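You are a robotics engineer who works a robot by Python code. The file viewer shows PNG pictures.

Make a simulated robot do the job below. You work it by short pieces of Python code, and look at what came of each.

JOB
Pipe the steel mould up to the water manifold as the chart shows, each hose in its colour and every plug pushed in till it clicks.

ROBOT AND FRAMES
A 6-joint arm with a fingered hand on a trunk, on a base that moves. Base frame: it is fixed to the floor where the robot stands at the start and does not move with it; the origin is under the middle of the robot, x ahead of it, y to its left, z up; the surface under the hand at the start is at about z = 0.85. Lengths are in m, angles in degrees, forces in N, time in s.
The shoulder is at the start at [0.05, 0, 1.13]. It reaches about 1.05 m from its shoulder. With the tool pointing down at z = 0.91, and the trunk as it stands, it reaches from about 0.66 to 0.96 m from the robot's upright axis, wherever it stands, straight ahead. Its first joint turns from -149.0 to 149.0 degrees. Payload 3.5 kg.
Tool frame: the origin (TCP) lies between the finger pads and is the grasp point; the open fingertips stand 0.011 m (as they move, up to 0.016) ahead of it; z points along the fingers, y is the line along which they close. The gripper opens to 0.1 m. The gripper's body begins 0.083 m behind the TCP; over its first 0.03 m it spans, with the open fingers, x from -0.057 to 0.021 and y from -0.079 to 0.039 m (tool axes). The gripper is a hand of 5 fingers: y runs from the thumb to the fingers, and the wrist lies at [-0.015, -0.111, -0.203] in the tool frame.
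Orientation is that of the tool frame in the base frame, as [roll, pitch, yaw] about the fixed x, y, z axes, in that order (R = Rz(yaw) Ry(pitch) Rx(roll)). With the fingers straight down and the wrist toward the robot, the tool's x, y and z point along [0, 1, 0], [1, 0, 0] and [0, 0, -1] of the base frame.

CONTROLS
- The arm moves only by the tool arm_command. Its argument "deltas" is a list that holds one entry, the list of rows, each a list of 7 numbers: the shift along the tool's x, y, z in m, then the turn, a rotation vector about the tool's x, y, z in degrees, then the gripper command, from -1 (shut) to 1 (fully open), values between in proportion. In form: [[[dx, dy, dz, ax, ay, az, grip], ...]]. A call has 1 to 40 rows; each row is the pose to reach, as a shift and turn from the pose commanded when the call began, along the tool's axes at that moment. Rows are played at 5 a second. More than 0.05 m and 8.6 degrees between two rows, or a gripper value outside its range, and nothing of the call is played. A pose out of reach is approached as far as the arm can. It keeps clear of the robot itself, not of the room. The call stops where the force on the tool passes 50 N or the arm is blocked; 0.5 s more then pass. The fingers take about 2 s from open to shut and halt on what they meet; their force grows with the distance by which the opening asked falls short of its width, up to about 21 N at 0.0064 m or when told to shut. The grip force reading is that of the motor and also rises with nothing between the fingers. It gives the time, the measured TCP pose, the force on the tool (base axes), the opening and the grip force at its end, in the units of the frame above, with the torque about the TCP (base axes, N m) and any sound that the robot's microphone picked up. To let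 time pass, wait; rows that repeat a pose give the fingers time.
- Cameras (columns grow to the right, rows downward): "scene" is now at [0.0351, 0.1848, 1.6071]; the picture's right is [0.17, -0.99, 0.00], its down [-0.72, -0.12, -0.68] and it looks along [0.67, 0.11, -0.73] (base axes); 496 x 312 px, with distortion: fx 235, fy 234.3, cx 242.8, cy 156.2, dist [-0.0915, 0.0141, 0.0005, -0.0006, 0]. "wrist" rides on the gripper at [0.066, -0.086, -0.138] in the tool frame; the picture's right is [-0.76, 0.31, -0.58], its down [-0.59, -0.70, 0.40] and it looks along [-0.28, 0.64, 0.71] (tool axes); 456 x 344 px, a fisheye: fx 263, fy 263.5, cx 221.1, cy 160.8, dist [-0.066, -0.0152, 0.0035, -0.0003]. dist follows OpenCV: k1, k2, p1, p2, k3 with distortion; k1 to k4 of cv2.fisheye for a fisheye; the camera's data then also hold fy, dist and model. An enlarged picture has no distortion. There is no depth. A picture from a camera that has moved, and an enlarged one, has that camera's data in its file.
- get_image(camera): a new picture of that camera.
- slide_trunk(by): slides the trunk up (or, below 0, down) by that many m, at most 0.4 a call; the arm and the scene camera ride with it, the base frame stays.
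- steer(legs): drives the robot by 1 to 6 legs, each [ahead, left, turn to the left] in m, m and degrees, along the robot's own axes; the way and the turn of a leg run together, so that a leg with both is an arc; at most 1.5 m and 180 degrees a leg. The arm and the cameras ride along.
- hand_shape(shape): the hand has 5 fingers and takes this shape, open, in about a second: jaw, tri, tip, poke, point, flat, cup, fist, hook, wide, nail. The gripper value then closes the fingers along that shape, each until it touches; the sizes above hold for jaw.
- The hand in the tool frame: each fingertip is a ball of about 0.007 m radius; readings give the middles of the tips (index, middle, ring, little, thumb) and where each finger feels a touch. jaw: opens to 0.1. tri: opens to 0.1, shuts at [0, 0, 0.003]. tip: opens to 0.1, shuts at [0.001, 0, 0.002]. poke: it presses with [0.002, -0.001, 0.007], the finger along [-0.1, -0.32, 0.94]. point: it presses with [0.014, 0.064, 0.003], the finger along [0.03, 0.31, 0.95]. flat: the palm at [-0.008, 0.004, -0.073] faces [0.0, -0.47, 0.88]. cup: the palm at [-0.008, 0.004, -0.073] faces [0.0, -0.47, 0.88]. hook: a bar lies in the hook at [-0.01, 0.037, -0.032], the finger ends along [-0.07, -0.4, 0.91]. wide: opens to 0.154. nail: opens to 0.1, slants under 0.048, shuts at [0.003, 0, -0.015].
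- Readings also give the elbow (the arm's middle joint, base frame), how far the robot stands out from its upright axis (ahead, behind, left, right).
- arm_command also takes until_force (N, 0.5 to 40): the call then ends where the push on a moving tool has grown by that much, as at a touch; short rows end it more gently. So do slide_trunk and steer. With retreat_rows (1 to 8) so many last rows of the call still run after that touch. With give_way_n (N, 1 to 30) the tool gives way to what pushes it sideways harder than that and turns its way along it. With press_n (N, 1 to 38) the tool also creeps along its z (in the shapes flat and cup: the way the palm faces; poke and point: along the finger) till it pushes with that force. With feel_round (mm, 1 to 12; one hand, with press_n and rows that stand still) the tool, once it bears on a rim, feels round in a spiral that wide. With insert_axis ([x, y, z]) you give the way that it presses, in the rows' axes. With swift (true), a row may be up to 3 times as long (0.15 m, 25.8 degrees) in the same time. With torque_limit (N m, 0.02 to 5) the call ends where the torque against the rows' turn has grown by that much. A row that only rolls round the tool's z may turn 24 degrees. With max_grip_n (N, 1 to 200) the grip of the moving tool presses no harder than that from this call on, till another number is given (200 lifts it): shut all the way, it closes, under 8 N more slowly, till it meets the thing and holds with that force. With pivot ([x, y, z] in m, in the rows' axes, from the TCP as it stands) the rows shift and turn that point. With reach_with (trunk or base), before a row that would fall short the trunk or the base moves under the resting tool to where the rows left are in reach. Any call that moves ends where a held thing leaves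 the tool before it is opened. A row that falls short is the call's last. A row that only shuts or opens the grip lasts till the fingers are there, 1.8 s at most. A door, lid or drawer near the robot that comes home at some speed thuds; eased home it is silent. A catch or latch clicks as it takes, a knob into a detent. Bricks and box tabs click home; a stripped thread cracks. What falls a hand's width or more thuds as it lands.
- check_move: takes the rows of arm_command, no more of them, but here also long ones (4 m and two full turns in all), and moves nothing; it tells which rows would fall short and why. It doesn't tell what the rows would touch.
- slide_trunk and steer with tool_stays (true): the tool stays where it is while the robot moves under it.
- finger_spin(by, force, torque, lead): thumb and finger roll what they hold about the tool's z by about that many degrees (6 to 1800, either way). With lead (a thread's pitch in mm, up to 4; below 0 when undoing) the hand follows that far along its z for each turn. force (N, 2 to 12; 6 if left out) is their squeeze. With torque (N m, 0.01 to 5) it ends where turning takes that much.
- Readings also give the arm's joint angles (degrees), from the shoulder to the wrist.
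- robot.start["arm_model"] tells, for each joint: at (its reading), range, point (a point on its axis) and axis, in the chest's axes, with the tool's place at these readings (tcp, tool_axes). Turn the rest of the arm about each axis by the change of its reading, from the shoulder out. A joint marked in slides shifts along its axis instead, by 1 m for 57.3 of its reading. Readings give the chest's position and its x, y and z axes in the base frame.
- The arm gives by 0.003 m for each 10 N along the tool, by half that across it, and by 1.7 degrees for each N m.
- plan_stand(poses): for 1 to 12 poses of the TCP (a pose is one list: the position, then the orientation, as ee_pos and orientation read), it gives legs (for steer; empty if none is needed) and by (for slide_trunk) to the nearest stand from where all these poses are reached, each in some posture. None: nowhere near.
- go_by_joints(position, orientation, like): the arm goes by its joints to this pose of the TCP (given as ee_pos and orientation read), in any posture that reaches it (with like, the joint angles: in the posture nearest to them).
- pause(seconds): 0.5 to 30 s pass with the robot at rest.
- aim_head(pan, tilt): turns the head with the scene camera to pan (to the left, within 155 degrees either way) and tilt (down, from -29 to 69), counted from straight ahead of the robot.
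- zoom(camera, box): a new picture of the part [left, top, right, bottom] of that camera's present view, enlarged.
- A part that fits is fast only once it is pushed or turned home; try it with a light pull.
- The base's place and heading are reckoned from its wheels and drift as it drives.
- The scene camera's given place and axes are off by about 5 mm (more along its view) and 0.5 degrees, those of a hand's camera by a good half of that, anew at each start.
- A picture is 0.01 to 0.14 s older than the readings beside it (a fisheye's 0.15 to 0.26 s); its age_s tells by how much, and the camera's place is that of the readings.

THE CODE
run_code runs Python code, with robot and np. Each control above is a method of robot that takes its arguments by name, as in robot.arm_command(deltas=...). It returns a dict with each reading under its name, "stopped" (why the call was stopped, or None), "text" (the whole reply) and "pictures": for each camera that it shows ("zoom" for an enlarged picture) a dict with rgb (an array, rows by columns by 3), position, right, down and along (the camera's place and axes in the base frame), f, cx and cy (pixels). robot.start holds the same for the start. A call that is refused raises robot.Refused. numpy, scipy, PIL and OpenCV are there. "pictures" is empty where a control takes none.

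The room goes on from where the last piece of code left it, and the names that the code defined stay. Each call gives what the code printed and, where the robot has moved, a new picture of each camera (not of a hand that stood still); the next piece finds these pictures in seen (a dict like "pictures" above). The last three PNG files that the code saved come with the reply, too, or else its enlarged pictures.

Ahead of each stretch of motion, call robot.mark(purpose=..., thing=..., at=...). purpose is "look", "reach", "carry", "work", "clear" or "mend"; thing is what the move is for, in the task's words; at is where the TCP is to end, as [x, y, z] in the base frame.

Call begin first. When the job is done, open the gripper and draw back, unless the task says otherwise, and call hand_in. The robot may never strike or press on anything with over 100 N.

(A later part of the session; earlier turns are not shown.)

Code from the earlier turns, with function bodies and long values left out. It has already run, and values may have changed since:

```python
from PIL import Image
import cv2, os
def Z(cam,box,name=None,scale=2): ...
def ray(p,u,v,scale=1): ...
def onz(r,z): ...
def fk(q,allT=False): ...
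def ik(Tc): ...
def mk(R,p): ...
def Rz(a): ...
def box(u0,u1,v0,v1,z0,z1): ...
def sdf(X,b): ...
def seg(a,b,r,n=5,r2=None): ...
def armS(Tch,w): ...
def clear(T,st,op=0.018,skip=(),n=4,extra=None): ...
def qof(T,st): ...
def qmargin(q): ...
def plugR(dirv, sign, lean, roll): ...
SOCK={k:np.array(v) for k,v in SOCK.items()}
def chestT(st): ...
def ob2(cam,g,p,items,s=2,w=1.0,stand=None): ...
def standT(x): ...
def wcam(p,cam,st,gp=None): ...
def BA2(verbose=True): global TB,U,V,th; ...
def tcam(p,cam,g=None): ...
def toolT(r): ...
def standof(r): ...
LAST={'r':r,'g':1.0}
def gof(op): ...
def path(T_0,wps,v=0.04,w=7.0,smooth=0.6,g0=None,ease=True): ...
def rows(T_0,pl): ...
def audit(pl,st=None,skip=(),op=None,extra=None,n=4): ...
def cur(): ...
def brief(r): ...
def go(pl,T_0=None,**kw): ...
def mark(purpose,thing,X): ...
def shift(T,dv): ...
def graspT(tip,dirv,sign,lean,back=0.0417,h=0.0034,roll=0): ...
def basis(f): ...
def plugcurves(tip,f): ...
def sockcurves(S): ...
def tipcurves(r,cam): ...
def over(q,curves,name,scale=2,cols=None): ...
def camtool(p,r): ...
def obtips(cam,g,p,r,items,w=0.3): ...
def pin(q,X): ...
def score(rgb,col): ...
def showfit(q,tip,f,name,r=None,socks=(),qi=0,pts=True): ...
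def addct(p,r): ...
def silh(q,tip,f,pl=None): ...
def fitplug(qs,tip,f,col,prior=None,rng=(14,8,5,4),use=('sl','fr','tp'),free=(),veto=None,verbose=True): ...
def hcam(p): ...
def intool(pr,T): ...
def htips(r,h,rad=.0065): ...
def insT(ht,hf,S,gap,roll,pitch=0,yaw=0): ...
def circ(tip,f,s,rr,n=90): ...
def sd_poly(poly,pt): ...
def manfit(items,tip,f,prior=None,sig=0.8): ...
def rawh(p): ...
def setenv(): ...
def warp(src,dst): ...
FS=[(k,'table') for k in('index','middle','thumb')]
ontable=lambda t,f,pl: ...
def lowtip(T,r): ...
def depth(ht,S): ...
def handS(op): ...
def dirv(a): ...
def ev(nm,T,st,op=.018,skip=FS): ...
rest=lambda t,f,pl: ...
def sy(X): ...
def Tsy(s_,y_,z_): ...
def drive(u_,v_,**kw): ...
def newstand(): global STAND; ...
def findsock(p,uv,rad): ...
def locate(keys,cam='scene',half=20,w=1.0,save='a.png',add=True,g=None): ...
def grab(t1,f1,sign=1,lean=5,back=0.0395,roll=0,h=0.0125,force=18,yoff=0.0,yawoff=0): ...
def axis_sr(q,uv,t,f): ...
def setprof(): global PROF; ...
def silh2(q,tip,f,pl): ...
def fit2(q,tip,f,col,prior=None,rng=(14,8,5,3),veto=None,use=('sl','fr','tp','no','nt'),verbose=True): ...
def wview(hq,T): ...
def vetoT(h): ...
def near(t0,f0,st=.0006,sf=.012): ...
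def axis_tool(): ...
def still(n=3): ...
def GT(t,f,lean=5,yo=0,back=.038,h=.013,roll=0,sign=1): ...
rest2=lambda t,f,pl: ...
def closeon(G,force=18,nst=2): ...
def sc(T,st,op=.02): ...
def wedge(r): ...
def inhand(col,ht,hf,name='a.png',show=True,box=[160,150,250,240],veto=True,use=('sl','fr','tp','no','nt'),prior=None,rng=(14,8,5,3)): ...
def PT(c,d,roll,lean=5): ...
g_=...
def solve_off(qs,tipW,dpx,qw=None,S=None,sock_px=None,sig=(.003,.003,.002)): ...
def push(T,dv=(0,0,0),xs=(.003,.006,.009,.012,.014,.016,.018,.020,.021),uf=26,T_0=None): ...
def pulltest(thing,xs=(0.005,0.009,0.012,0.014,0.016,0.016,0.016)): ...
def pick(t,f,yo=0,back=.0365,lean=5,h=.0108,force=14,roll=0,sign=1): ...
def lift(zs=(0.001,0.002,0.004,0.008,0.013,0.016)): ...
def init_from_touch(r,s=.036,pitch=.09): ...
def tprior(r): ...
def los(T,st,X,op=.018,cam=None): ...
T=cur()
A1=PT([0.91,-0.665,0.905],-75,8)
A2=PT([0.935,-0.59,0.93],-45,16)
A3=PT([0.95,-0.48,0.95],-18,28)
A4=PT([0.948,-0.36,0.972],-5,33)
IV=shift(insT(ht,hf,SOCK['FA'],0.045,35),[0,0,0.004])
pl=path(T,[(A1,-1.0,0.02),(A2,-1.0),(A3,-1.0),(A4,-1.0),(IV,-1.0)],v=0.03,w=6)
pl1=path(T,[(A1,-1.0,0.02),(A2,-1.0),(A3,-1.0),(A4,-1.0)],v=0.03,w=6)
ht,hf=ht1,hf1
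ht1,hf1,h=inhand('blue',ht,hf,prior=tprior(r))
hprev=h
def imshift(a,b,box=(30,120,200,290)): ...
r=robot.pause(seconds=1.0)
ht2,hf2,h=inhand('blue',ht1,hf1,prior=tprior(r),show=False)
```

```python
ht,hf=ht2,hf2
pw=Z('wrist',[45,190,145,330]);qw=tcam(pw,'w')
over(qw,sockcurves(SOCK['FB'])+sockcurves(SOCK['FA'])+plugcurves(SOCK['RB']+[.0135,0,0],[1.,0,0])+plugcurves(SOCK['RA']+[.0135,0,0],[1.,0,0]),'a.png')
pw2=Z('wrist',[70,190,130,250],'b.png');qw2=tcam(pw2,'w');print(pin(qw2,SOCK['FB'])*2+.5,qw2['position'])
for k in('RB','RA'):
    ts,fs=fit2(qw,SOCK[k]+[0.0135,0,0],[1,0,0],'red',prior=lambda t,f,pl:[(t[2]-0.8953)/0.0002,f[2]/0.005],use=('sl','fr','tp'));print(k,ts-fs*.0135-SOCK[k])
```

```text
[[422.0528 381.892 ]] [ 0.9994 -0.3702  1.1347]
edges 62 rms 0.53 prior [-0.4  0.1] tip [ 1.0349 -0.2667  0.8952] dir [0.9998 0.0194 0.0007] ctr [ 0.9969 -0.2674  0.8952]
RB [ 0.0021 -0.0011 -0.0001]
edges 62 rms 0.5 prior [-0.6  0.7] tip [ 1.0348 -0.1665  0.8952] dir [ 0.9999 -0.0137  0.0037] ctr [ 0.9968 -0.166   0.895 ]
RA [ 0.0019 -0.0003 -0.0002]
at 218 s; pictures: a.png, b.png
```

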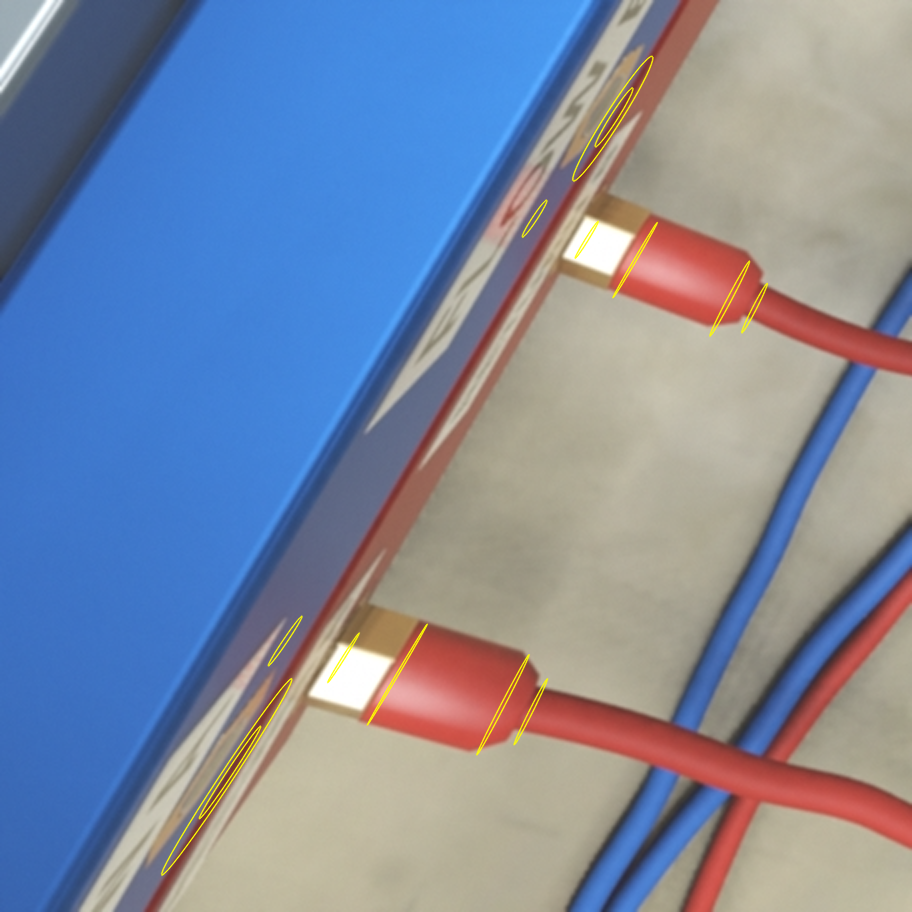

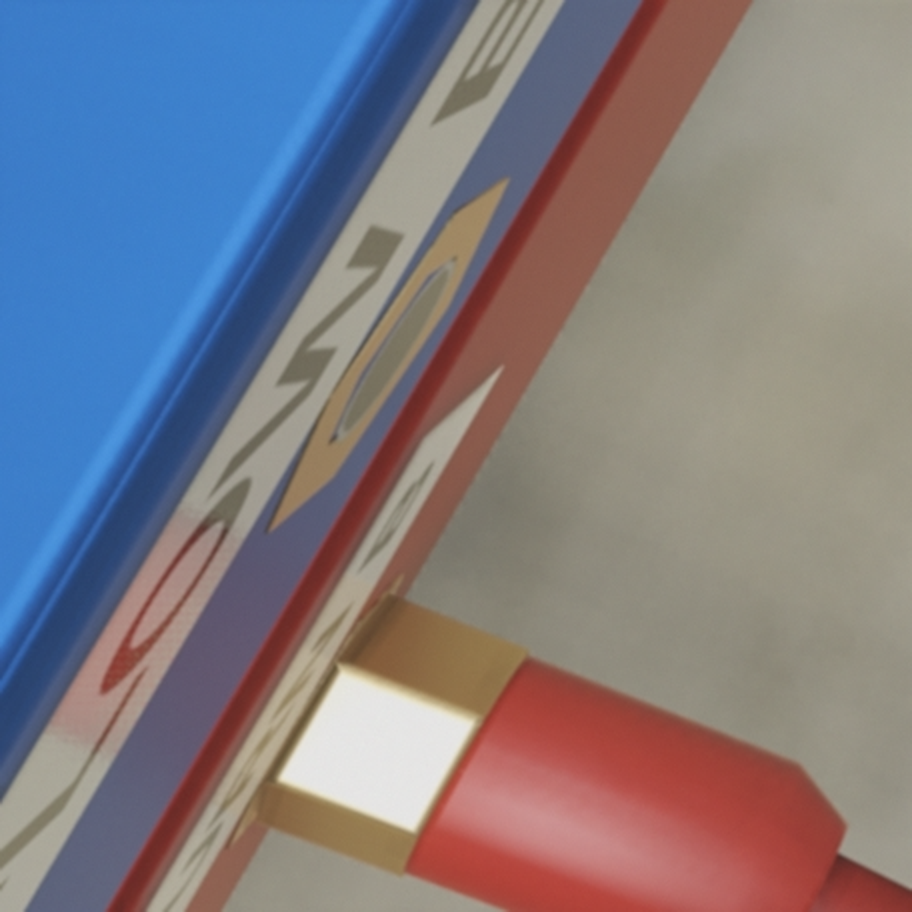

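```python
X=onz(ray(qw2,394,350,2),0.9648);print('FB seen',X-SOCK['FB'])
dS=np.array([0.0022,-0.0008,0.0]);S=SOCK['FA']+dS
IV=shift(insT(ht,hf,S,0.022,35),[0,0,0.002])
pl=path(cur(),[(PT([0.962,-0.30,0.973],-4,34),-1.0),(IV,-1.0)],v=0.022,w=5);audit(pl,skip=FS,n=3)
r=go(pl);wedge(r)
ht1,hf1,h=inhand('blue',ht,hf,prior=tprior(r))
pw2=Z('wrist',[95,125,195,225],'b.png');qw2=tcam(pw2,'w');print(pin(qw2,S)*2+.5,qw2['position'])
```

```text
FB seen [ 0.0023 -0.001  -0.    ]
10 rows; clear [(0.0415, 9, ('boom', 'chart')), (0.0421, 9, ('index', 'man')), (0.0485, 4, ('thumb', 'man'))]
 qmin [-34.  88.   0.   4.  -5. -87. 116.] qmax [-22.  89.   0.   8.  -5. -84. 126.] maxstep [2. 0. 0. 1. 0. 1. 1.]
tcp [ 0.9651 -0.2075  0.9682] F [-0.4  0.5 -0.2] {'stopped': None, 'clock': 220.8, 'torque': [-0.03, 0.02, 0.03], 'opening': 0.0173, 'gripper_force': 14.1, 'touch': [[0.0085, 0.0118, 0.0029], [-0.0092, 0.0109, 0.0043], None, None, [0.001, -0.0075, 0.0041]], "joints allow a turn about the tool's z of": [60.0, -90.0]} q [-34.0, 88.3, 0.0, 8.1, -4.9, -84.3, 126.0] chestz 1.2137
  tips [[0.0079, 0.016, 0.0048], [-0.0089, 0.0148, 0.003], [0.0008, -0.0121, 0.0008]]
  touch-tip mm [[0.6, -4.2, -1.9], [-0.3, -3.9, 1.3], [0.2, 4.6, 3.3]]
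edges 64 rms 0.4 prior [0.6] tip [0.0366 0.0011 0.008 ] dir [ 0.9886 -0.0116  0.1503] ctr [-0.001   0.0015  0.0022]
[[474.0528 373.4028]] [ 1.0115 -0.2213  1.1314]
at 221 s; pictures: scene, wrist, a.png, b.png
```

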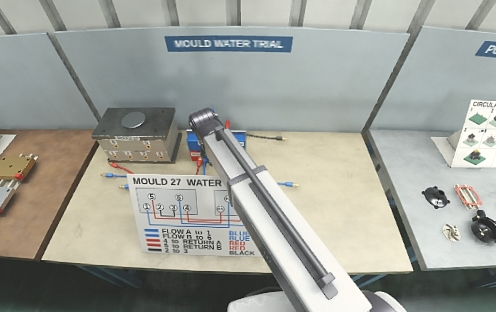

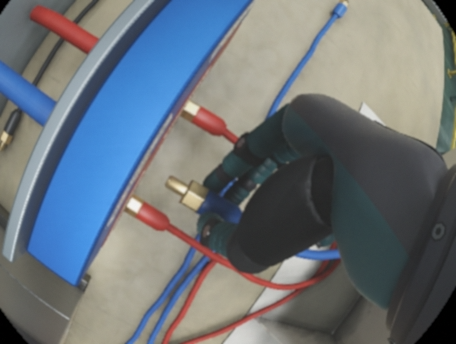

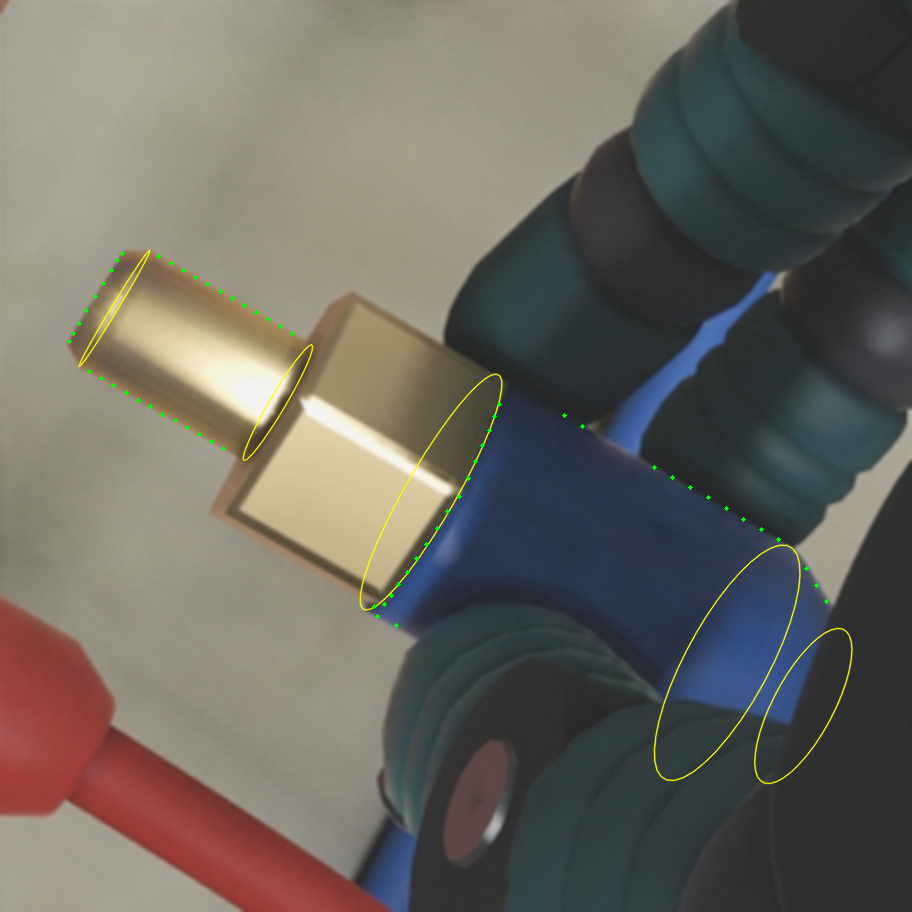

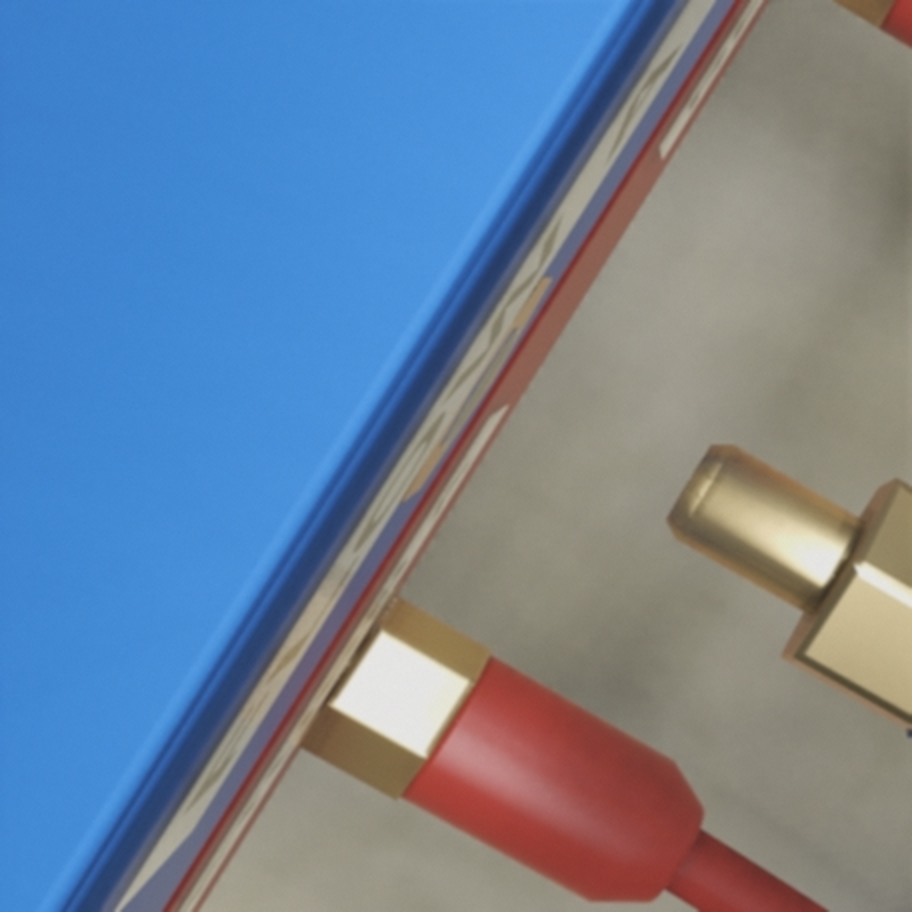

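```python
ht,hf=ht1,hf1
X=onz(ray(qw2,478,389.5,2),0.965);print('FA seen',X-SOCK['FA'])
S=X.copy();S[2]=0.9653
def ease_in(S,rl,gap=.004,deep=.007,uf=5):
    I=insT(ht,hf,S,gap,rl)
    r=go(path(cur(),[(I,-1.0,0.008)],w=4));e=depth(ht,S);print('at gap',e)
    T=cur();T1=shift(T,[0,-e[1]*.8,-e[2]*.8]);n=int(round((deep-e[0])/.002))
    r=go([(shift(T1,[(deep-e[0])*k/n,0,0]),-1.0) for k in range(1,n+1)],until_force=uf);wedge(r);print('depth',depth(ht,S));return r
mark('work','blue hose plug into FLOW A',insT(ht,hf,S,-.0135,35)[:3,3])
r=ease_in(S,35)
ps=Z('scene',[190,135,226,165],'a.png')
ht1,hf1,h=inhand('blue',ht,hf,prior=tprior(r),use=('sl','fr','tp'),name='b.png')
```

```text
FA seen [ 0.0013  0.0001 -0.    ]
tcp [ 0.9793 -0.2056  0.9685] F [-0.8  0.5 -0.3] {'stopped': None, 'clock': 221.9, 'torque': [0.01, -0.01, 0.0], 'opening': 0.0173, 'gripper_force': 14.6, 'touch': [[0.0081, 0.0106, 0.0042], [-0.0091, 0.0115, 0.0038], None, None, [0.0005, -0.0064, 0.0034]], "joints allow a turn about the tool's z of": [60.0, -90.0]} q [-33.6, 88.3, 0.0, 8.8, -5.1, -83.8, 125.6] chestz 1.2137
  tips [[0.0079, 0.016, 0.0048], [-0.0089, 0.0148, 0.003], [0.0008, -0.0121, 0.0008]]
at gap [-0.0041  0.0004  0.0003]
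tcp [ 0.9836 -0.207   0.9691] F [-2.1 -0.1  0.4] {'stopped': "stopped in row 6: the force on the tool changed by as much as was asked; the commanded pose now lies on the row's line, as far along as the tool got", 'clock': 223.6, 'torque': [0.02, 0.06, 0.01], 'opening': 0.0173, 'gripper_force': 13.7, 'touch': [[0.0078, 0.0104, 0.0036], [-0.0086, 0.0113, 0.0045], None, None, [-0.0003, -0.0073, 0.0033]], "joints allow a turn about the tool's z of": [60.0, -90.0], 'stopped in row 6': "the force on the tool changed by as much as was asked; the commanded pose now lies on the row's line, as far along as the tool got"} q [-33.4, 88.3, 0.0, 9.0, -5.1, -83.9, 125.4] chestz 1.2137
  tips [[0.0079, 0.016, 0.0048], [-0.0089, 0.0148, 0.003], [-0.0003, -0.0115, 0.0002]]
  touch-tip mm [[-0.1, -5.6, -1.2], [0.3, -3.5, 1.5], [0.0, 4.2, 3.1]]
depth [ 0.0001 -0.0011  0.001 ]
edges 32 rms 0.63 prior [2.] tip [0.0354 0.0014 0.0093] dir [ 0.986  -0.0182  0.166 ] ctr [-0.002   0.0021  0.0029]
at 224 s; pictures: scene, wrist, a.png, b.png
```

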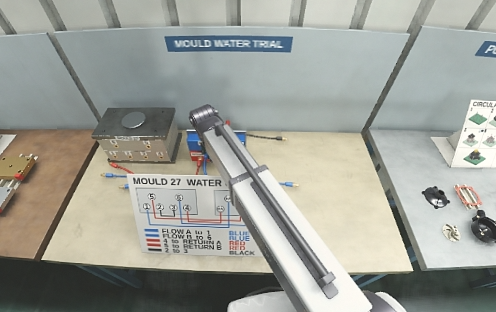

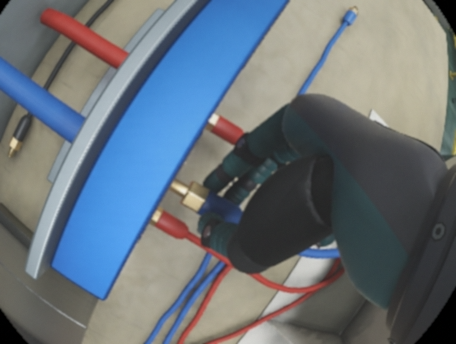

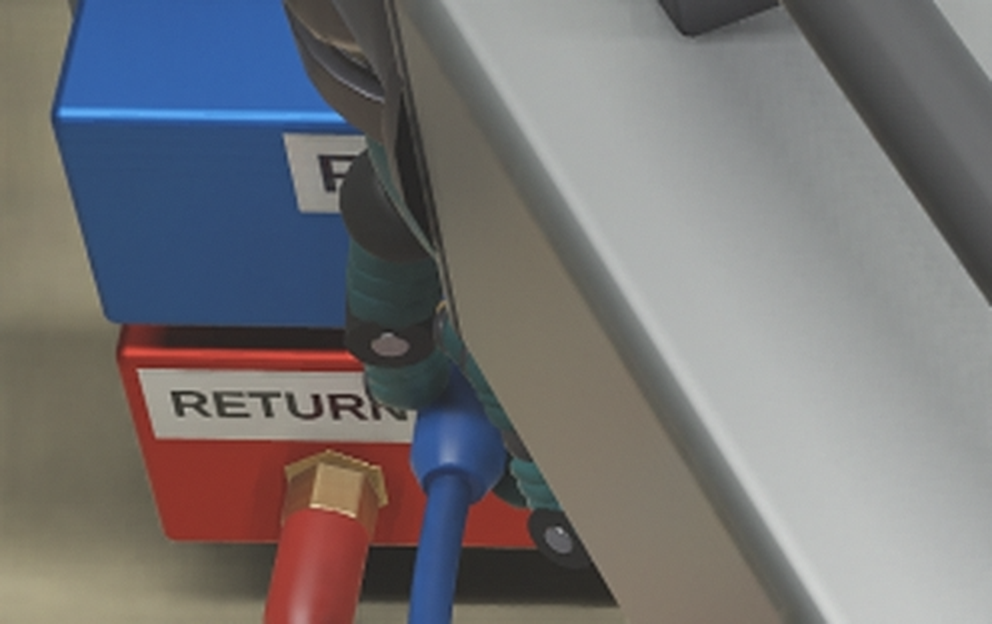

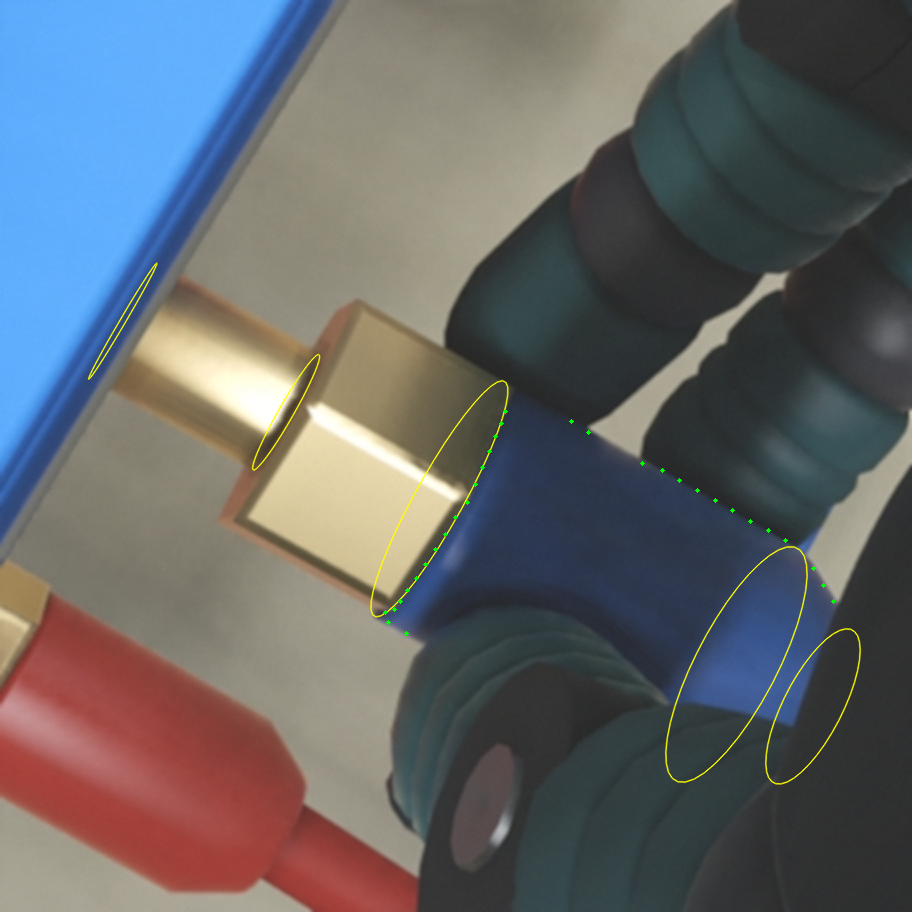

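```python
T=cur();tipW=T[:3,:3]@ht1+T[:3,3];fW=T[:3,:3]@hf1;print(tipW,fW,SOCK['FA'])
ps=Z('scene',[196,146,220,162]);qs=tcam(ps,'s',g_)
tg=SOCK['FA'].copy()
over(qs,plugcurves(tg,fW)+plugcurves(SOCK['RA']+[.0135,0,0],[1,-.03,0])+sockcurves(SOCK['RA']),'a.png')
Image.fromarray(cv2.resize(ps['rgb'],None,fx=2,fy=2,interpolation=cv2.INTER_CUBIC)).save('b.png')
J=np.stack([(pin(qs,tg-fW*.05+e*.001)[0]-pin(qs,tg-fW*.05)[0])*2 for e in np.eye(3)]);print(J)
```

```text
[ 1.02   -0.2063  0.9649] [ 0.9999  0.0144 -0.0091] [ 1.0195 -0.2059  0.965 ]
[[ 0.8473 -5.3818]
 [-6.9298 -0.1224]
 [-0.8417 -4.3923]]
at 224 s; pictures: a.png, b.png
```

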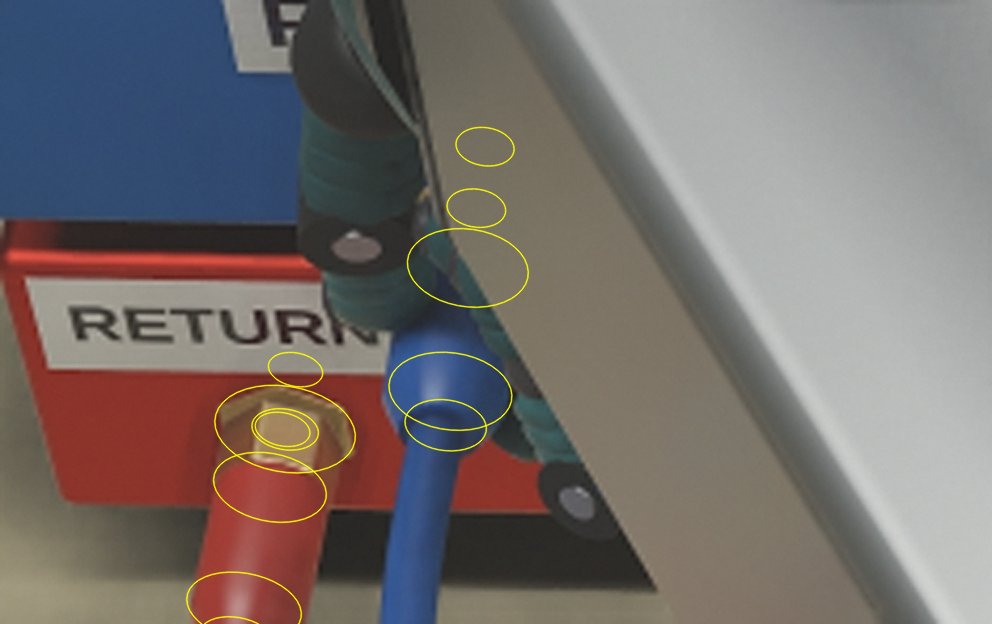

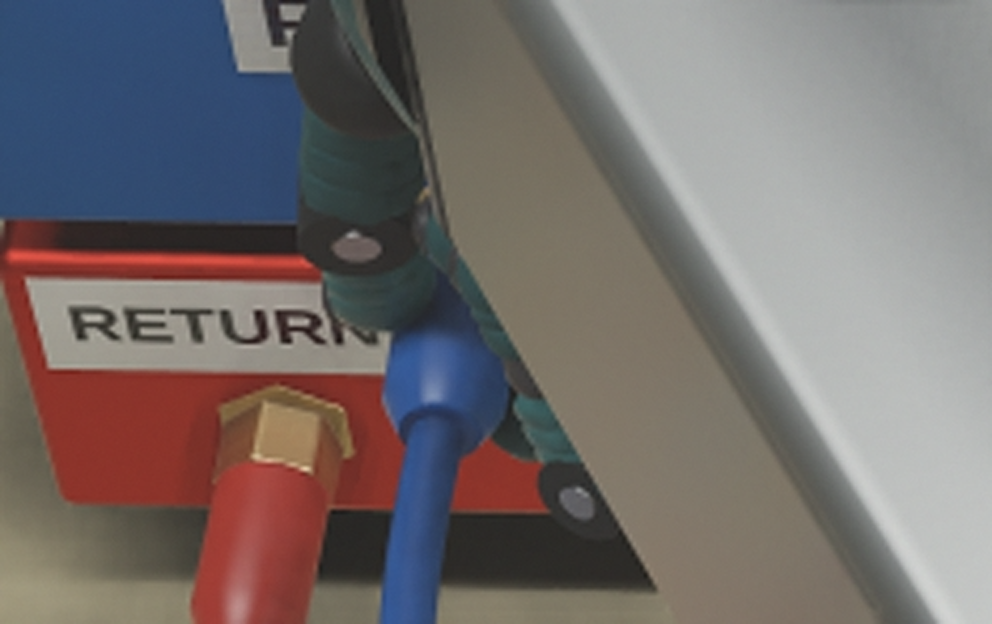

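```python
ht,hf=ht1,hf1
T=cur();T1=shift(T,[-0.0008,-0.0002,0.0015])
pl=[(T1,-1.0)]+[(shift(T1,[0.0017*k,0,0]),-1.0) for k in range(1,6)]
r=go(pl,until_force=6);wedge(r);print('depth',depth(ht,S))
ps=Z('scene',[196,146,220,162]);qs=tcam(ps,'s',g_)
over(qs,plugcurves(tg,fW),'a.png')
ht1,hf1,h=inhand('blue',ht,hf,prior=tprior(r),use=('sl','fr','tp'),name='b.png')
```

```text
tcp [ 0.9839 -0.2072  0.9705] F [-1.8  0.2  1.2] {'stopped': "stopped in row 5: the force on the tool changed by as much as was asked; the commanded pose now lies on the row's line, as far along as the tool got", 'clock': 225.1, 'torque': [-0.02, 0.03, 0.05], 'opening': 0.0181, 'gripper_force': 14.0, 'touch': [[0.0087, 0.0113, 0.0043], [-0.0093, 0.0113, 0.0036], None, None, [0.0003, -0.0067, 0.0029]], "joints allow a turn about the tool's z of": [60.0, -90.0], 'stopped in row 5': "the force on the tool changed by as much as was asked; the commanded pose now lies on the row's line, as far along as the tool got"} q [-33.4, 88.5, 0.0, 9.0, -5.3, -84.0, 125.3] chestz 1.2137
  tips [[0.0079, 0.016, 0.0048], [-0.0089, 0.0148, 0.003], [-0.0003, -0.0115, 0.0002]]
  touch-tip mm [[0.8, -4.7, -0.5], [-0.4, -3.5, 0.6], [0.6, 4.8, 2.7]]
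depth [-0.0006 -0.0007  0.0011]
edges 29 rms 0.5 prior [0.8] tip [0.0341 0.0021 0.0119] dir [0.9667 0.0016 0.2558] ctr [-0.0026  0.002   0.0022]
at 225 s; pictures: scene, wrist, a.png, b.png
```

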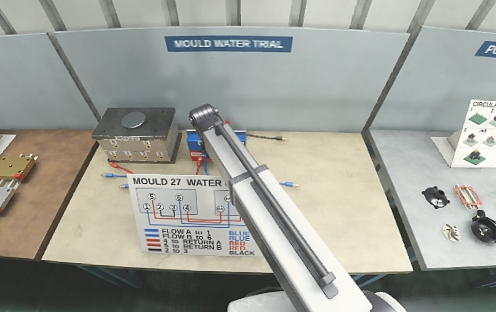

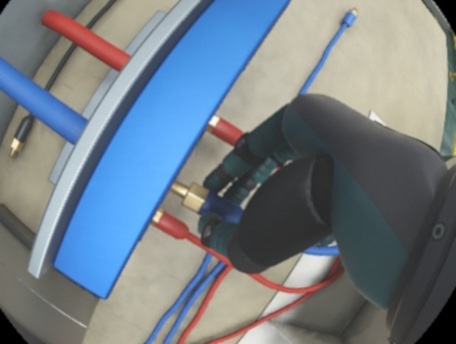

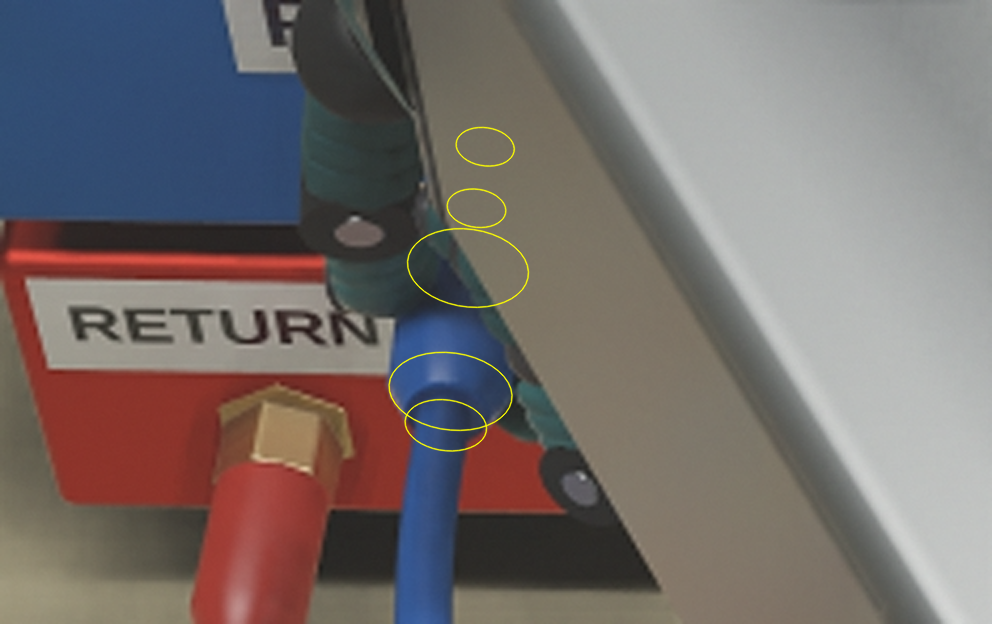

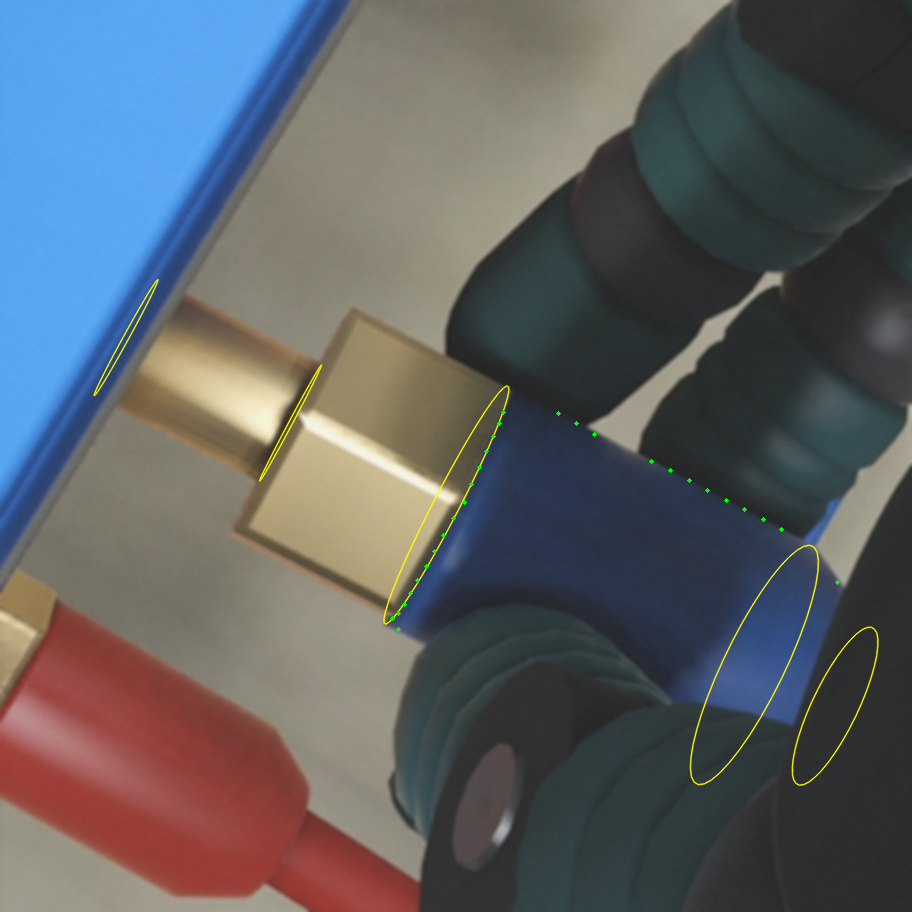

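```python
mark('mend','blue hose plug, line up with FLOW A',cur()[:3,3]-[.006,0,0])
ht,hf=ht1,hf1
S=np.array([1.0205,-0.2062,0.9662])
I=insT(ht,hf*.5+np.array([.986,-.01,.166])*.5,S,0.007,35)
I=insT(ht,hf,S,0.007,35)
pl=path(cur(),[(shift(cur(),[-.004,0,0]),-1.0,.005),(I,-1.0,0.005)],w=2.5);audit(pl,skip=FS,n=2)
r=go(pl);wedge(r)
ht1,hf1,h=inhand('blue',ht,hf,prior=tprior(r),name='b.png')
T=cur();tipW=T[:3,:3]@ht1+T[:3,3];fW=T[:3,:3]@hf1;print(tipW,fW)
ps=Z('scene',[196,146,220,162]);qs=tcam(ps,'s',g_)
over(qs,plugcurves(tipW-[.001,0,0],fW),'a.png')
Image.fromarray(cv2.resize(ps['rgb'],None,fx=2,fy=2,interpolation=cv2.INTER_CUBIC)).save('c.png')
```

```text
6 rows; clear [(0.0214, 0, ('index', 'man')), (0.0282, 0, ('thumb', 'man'))]
 qmin [-35.  88.   0.   8.  -9. -84. 125.] qmax [-34.  88.   0.   9.  -5. -79. 131.] maxstep [0. 0. 0. 0. 1. 2. 2.]
tcp [ 0.9781 -0.205   0.9694] F [-0.6 -0.6 -0.4] {'stopped': None, 'clock': 226.4, 'torque': [-0.02, -0.01, 0.01], 'opening': 0.0181, 'gripper_force': 14.0, 'touch': [[0.0077, 0.0106, 0.0037], [-0.0079, 0.0112, 0.0023], None, None, [0.0008, -0.0072, 0.0026]], "joints allow a turn about the tool's z of": [60.0, -90.0]} q [-35.0, 87.9, 0.0, 7.7, -8.4, -79.2, 130.6] chestz 1.2137
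  tips [[0.0079, 0.016, 0.0048], [-0.0089, 0.0148, 0.003], [0.001, -0.0114, 0.0005]]
  touch-tip mm [[-0.2, -5.4, -1.1], [1.0, -3.6, -0.7], [-0.2, 4.2, 2.1]]
edges 65 rms 0.56 prior [0.1] tip [0.0353 0.0026 0.0112] dir [0.9623 0.0392 0.269 ] ctr [-0.0013  0.0011  0.001 ]
[ 1.015  -0.206   0.9665] [ 0.9992 -0.0217 -0.0334]
at 226 s; pictures: scene, wrist, b.png, a.png, c.png
```

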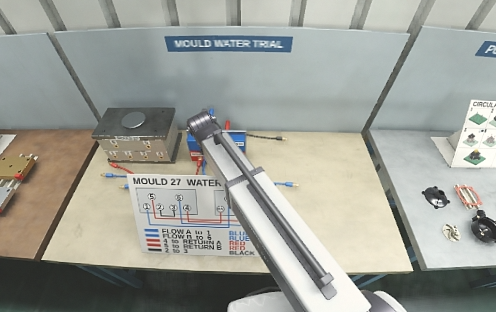

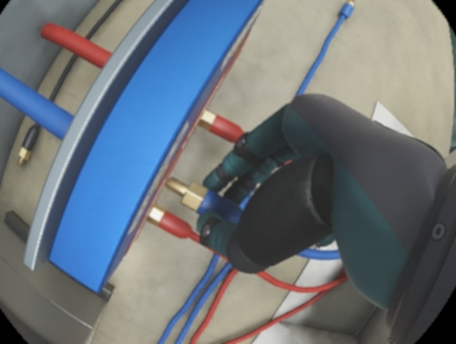

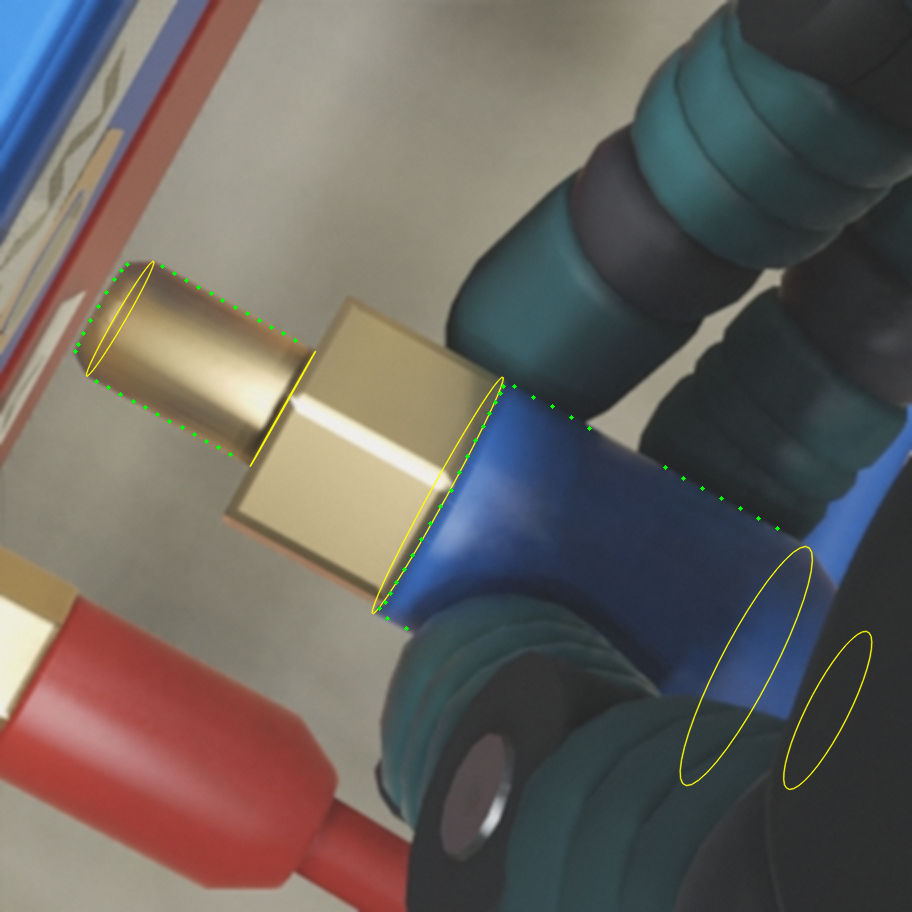

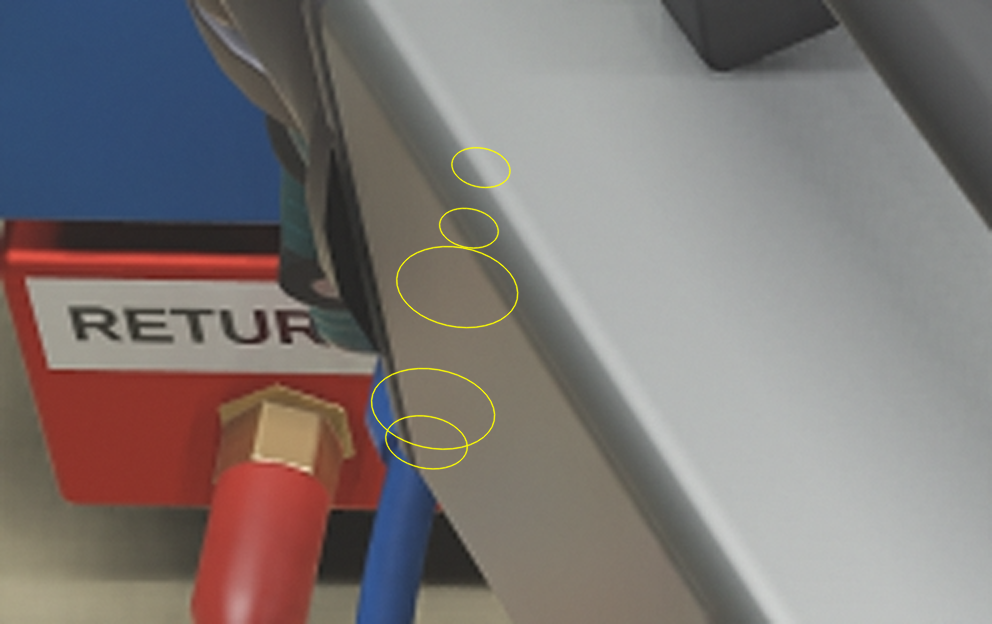

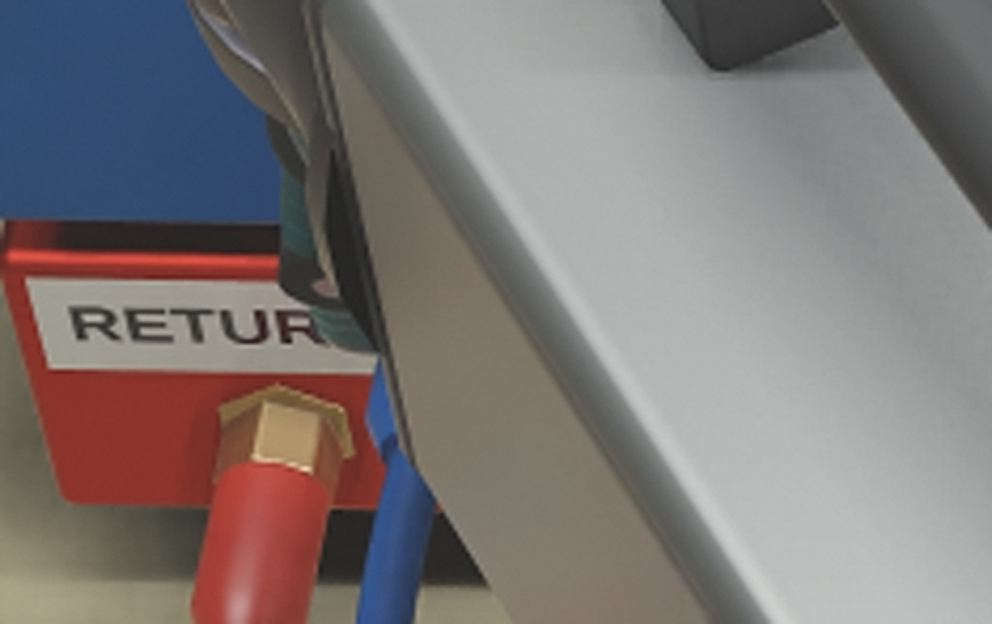

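```python
ht,hf=ht1,hf1
pw2=Z('wrist',[135,155,195,215],'b.png');qw2=tcam(pw2,'w');print(pin(qw2,S)*2+.5,pin(qw2,tipW)*2+.5,qw2['position'])
over(qw2,sockcurves(S)+plugcurves(tipW,fW),'a.png')
print(np.stack([(pin(qw2,S+e*.001)[0]-pin(qw2,S)[0])*2 for e in np.eye(3)]))
ps=Z('scene',[200,153,212,161],'c.png');qs=tcam(ps,'s',g_);print(ps['f'])
```

```text
[[433.9508 328.0858]] [[531.6644 384.4836]] [ 1.0063 -0.2194  1.1361]
[[-18.352   -9.5792]
 [ -9.9491  18.1154]
 [ -2.3169   0.6135]]
3169.9
at 226 s; pictures: b.png, a.png, c.png
```

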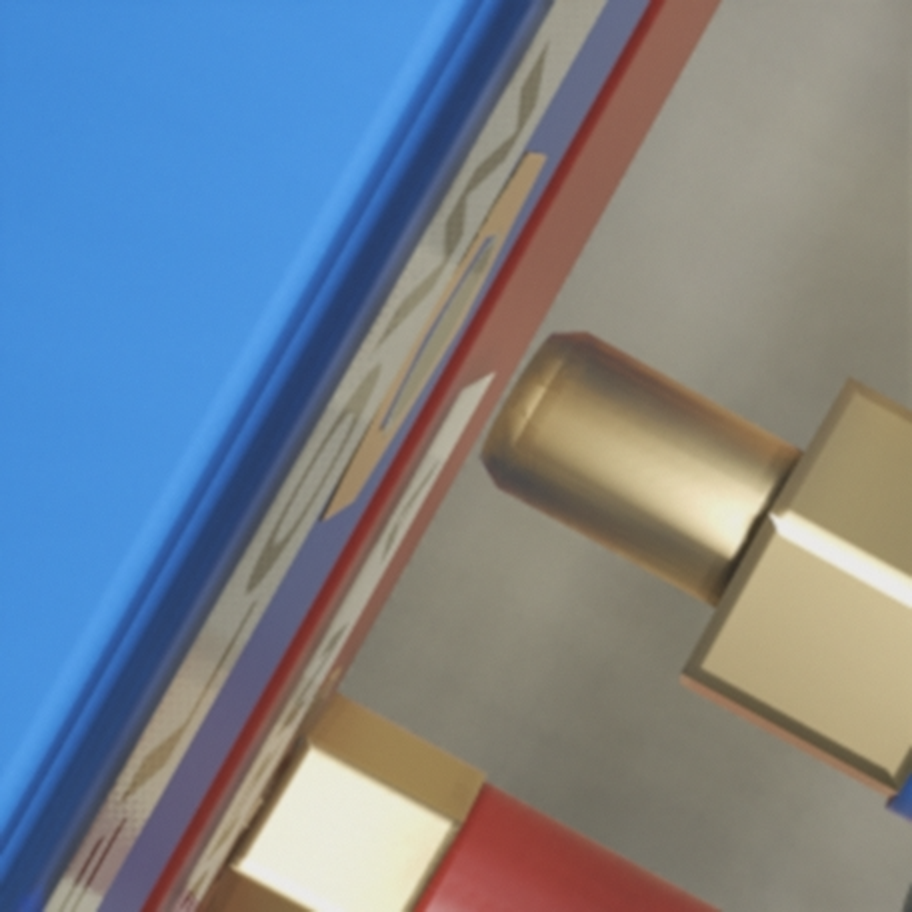

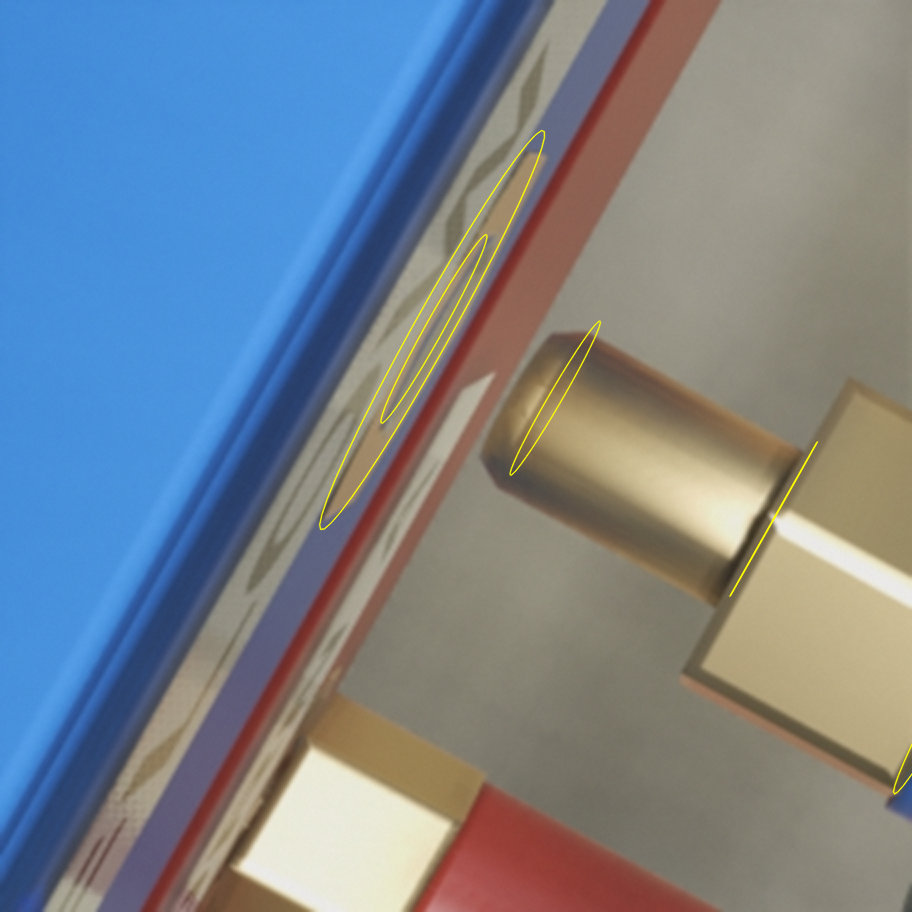

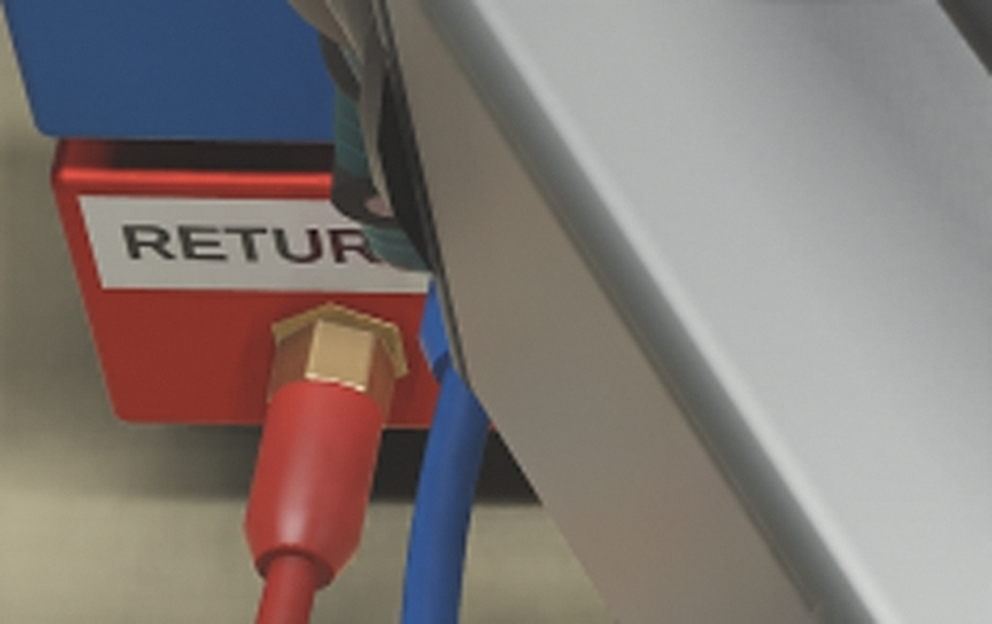

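```python
T=cur();T1=shift(T,[0.002,-0.0007,0.0022])
r=go([(T1,-1.0),(T1,-1.0)])
ht1,hf1,h=inhand('blue',ht,hf,prior=tprior(r),show=False)
T=cur();tipW=T[:3,:3]@ht1+T[:3,3];fW=T[:3,:3]@hf1;print(tipW,fW)
pw2=Z('wrist',[135,155,195,215],'b.png')
ps=Z('scene',[196,146,220,162]);qs=tcam(ps,'s',g_)
over(qs,plugcurves(SOCK['FA']-[.003,0,0],fW),'a.png')
Image.fromarray(cv2.resize(ps['rgb'],None,fx=2,fy=2,interpolation=cv2.INTER_CUBIC)).save('c.png')
```

```text
tcp [ 0.9797 -0.2071  0.9709] F [-1.2 -0.5  1.2] {'stopped': None, 'clock': 227.2, 'torque': [0.01, 0.01, 0.05], 'opening': 0.0181, 'gripper_force': 13.8, 'touch': [[0.0079, 0.0109, 0.0041], [-0.0076, 0.0113, 0.0032], None, None, [0.0006, -0.006, 0.0028]], "joints allow a turn about the tool's z of": [60.0, -90.0]} q [-34.8, 88.0, 0.0, 7.8, -8.4, -79.4, 130.4] chestz 1.2137
  tips [[0.0079, 0.016, 0.0048], [-0.0089, 0.0148, 0.003], [0.001, -0.0114, 0.0005]]
edges 68 rms 0.64 prior [-1.] tip [0.0352 0.0027 0.0113] dir [0.9631 0.0387 0.2664] ctr [-0.0014  0.0012  0.0012]
[ 1.0166 -0.2081  0.9678] [ 0.9993 -0.0228 -0.0309]
at 227 s; pictures: scene, wrist, b.png, a.png, c.png
```

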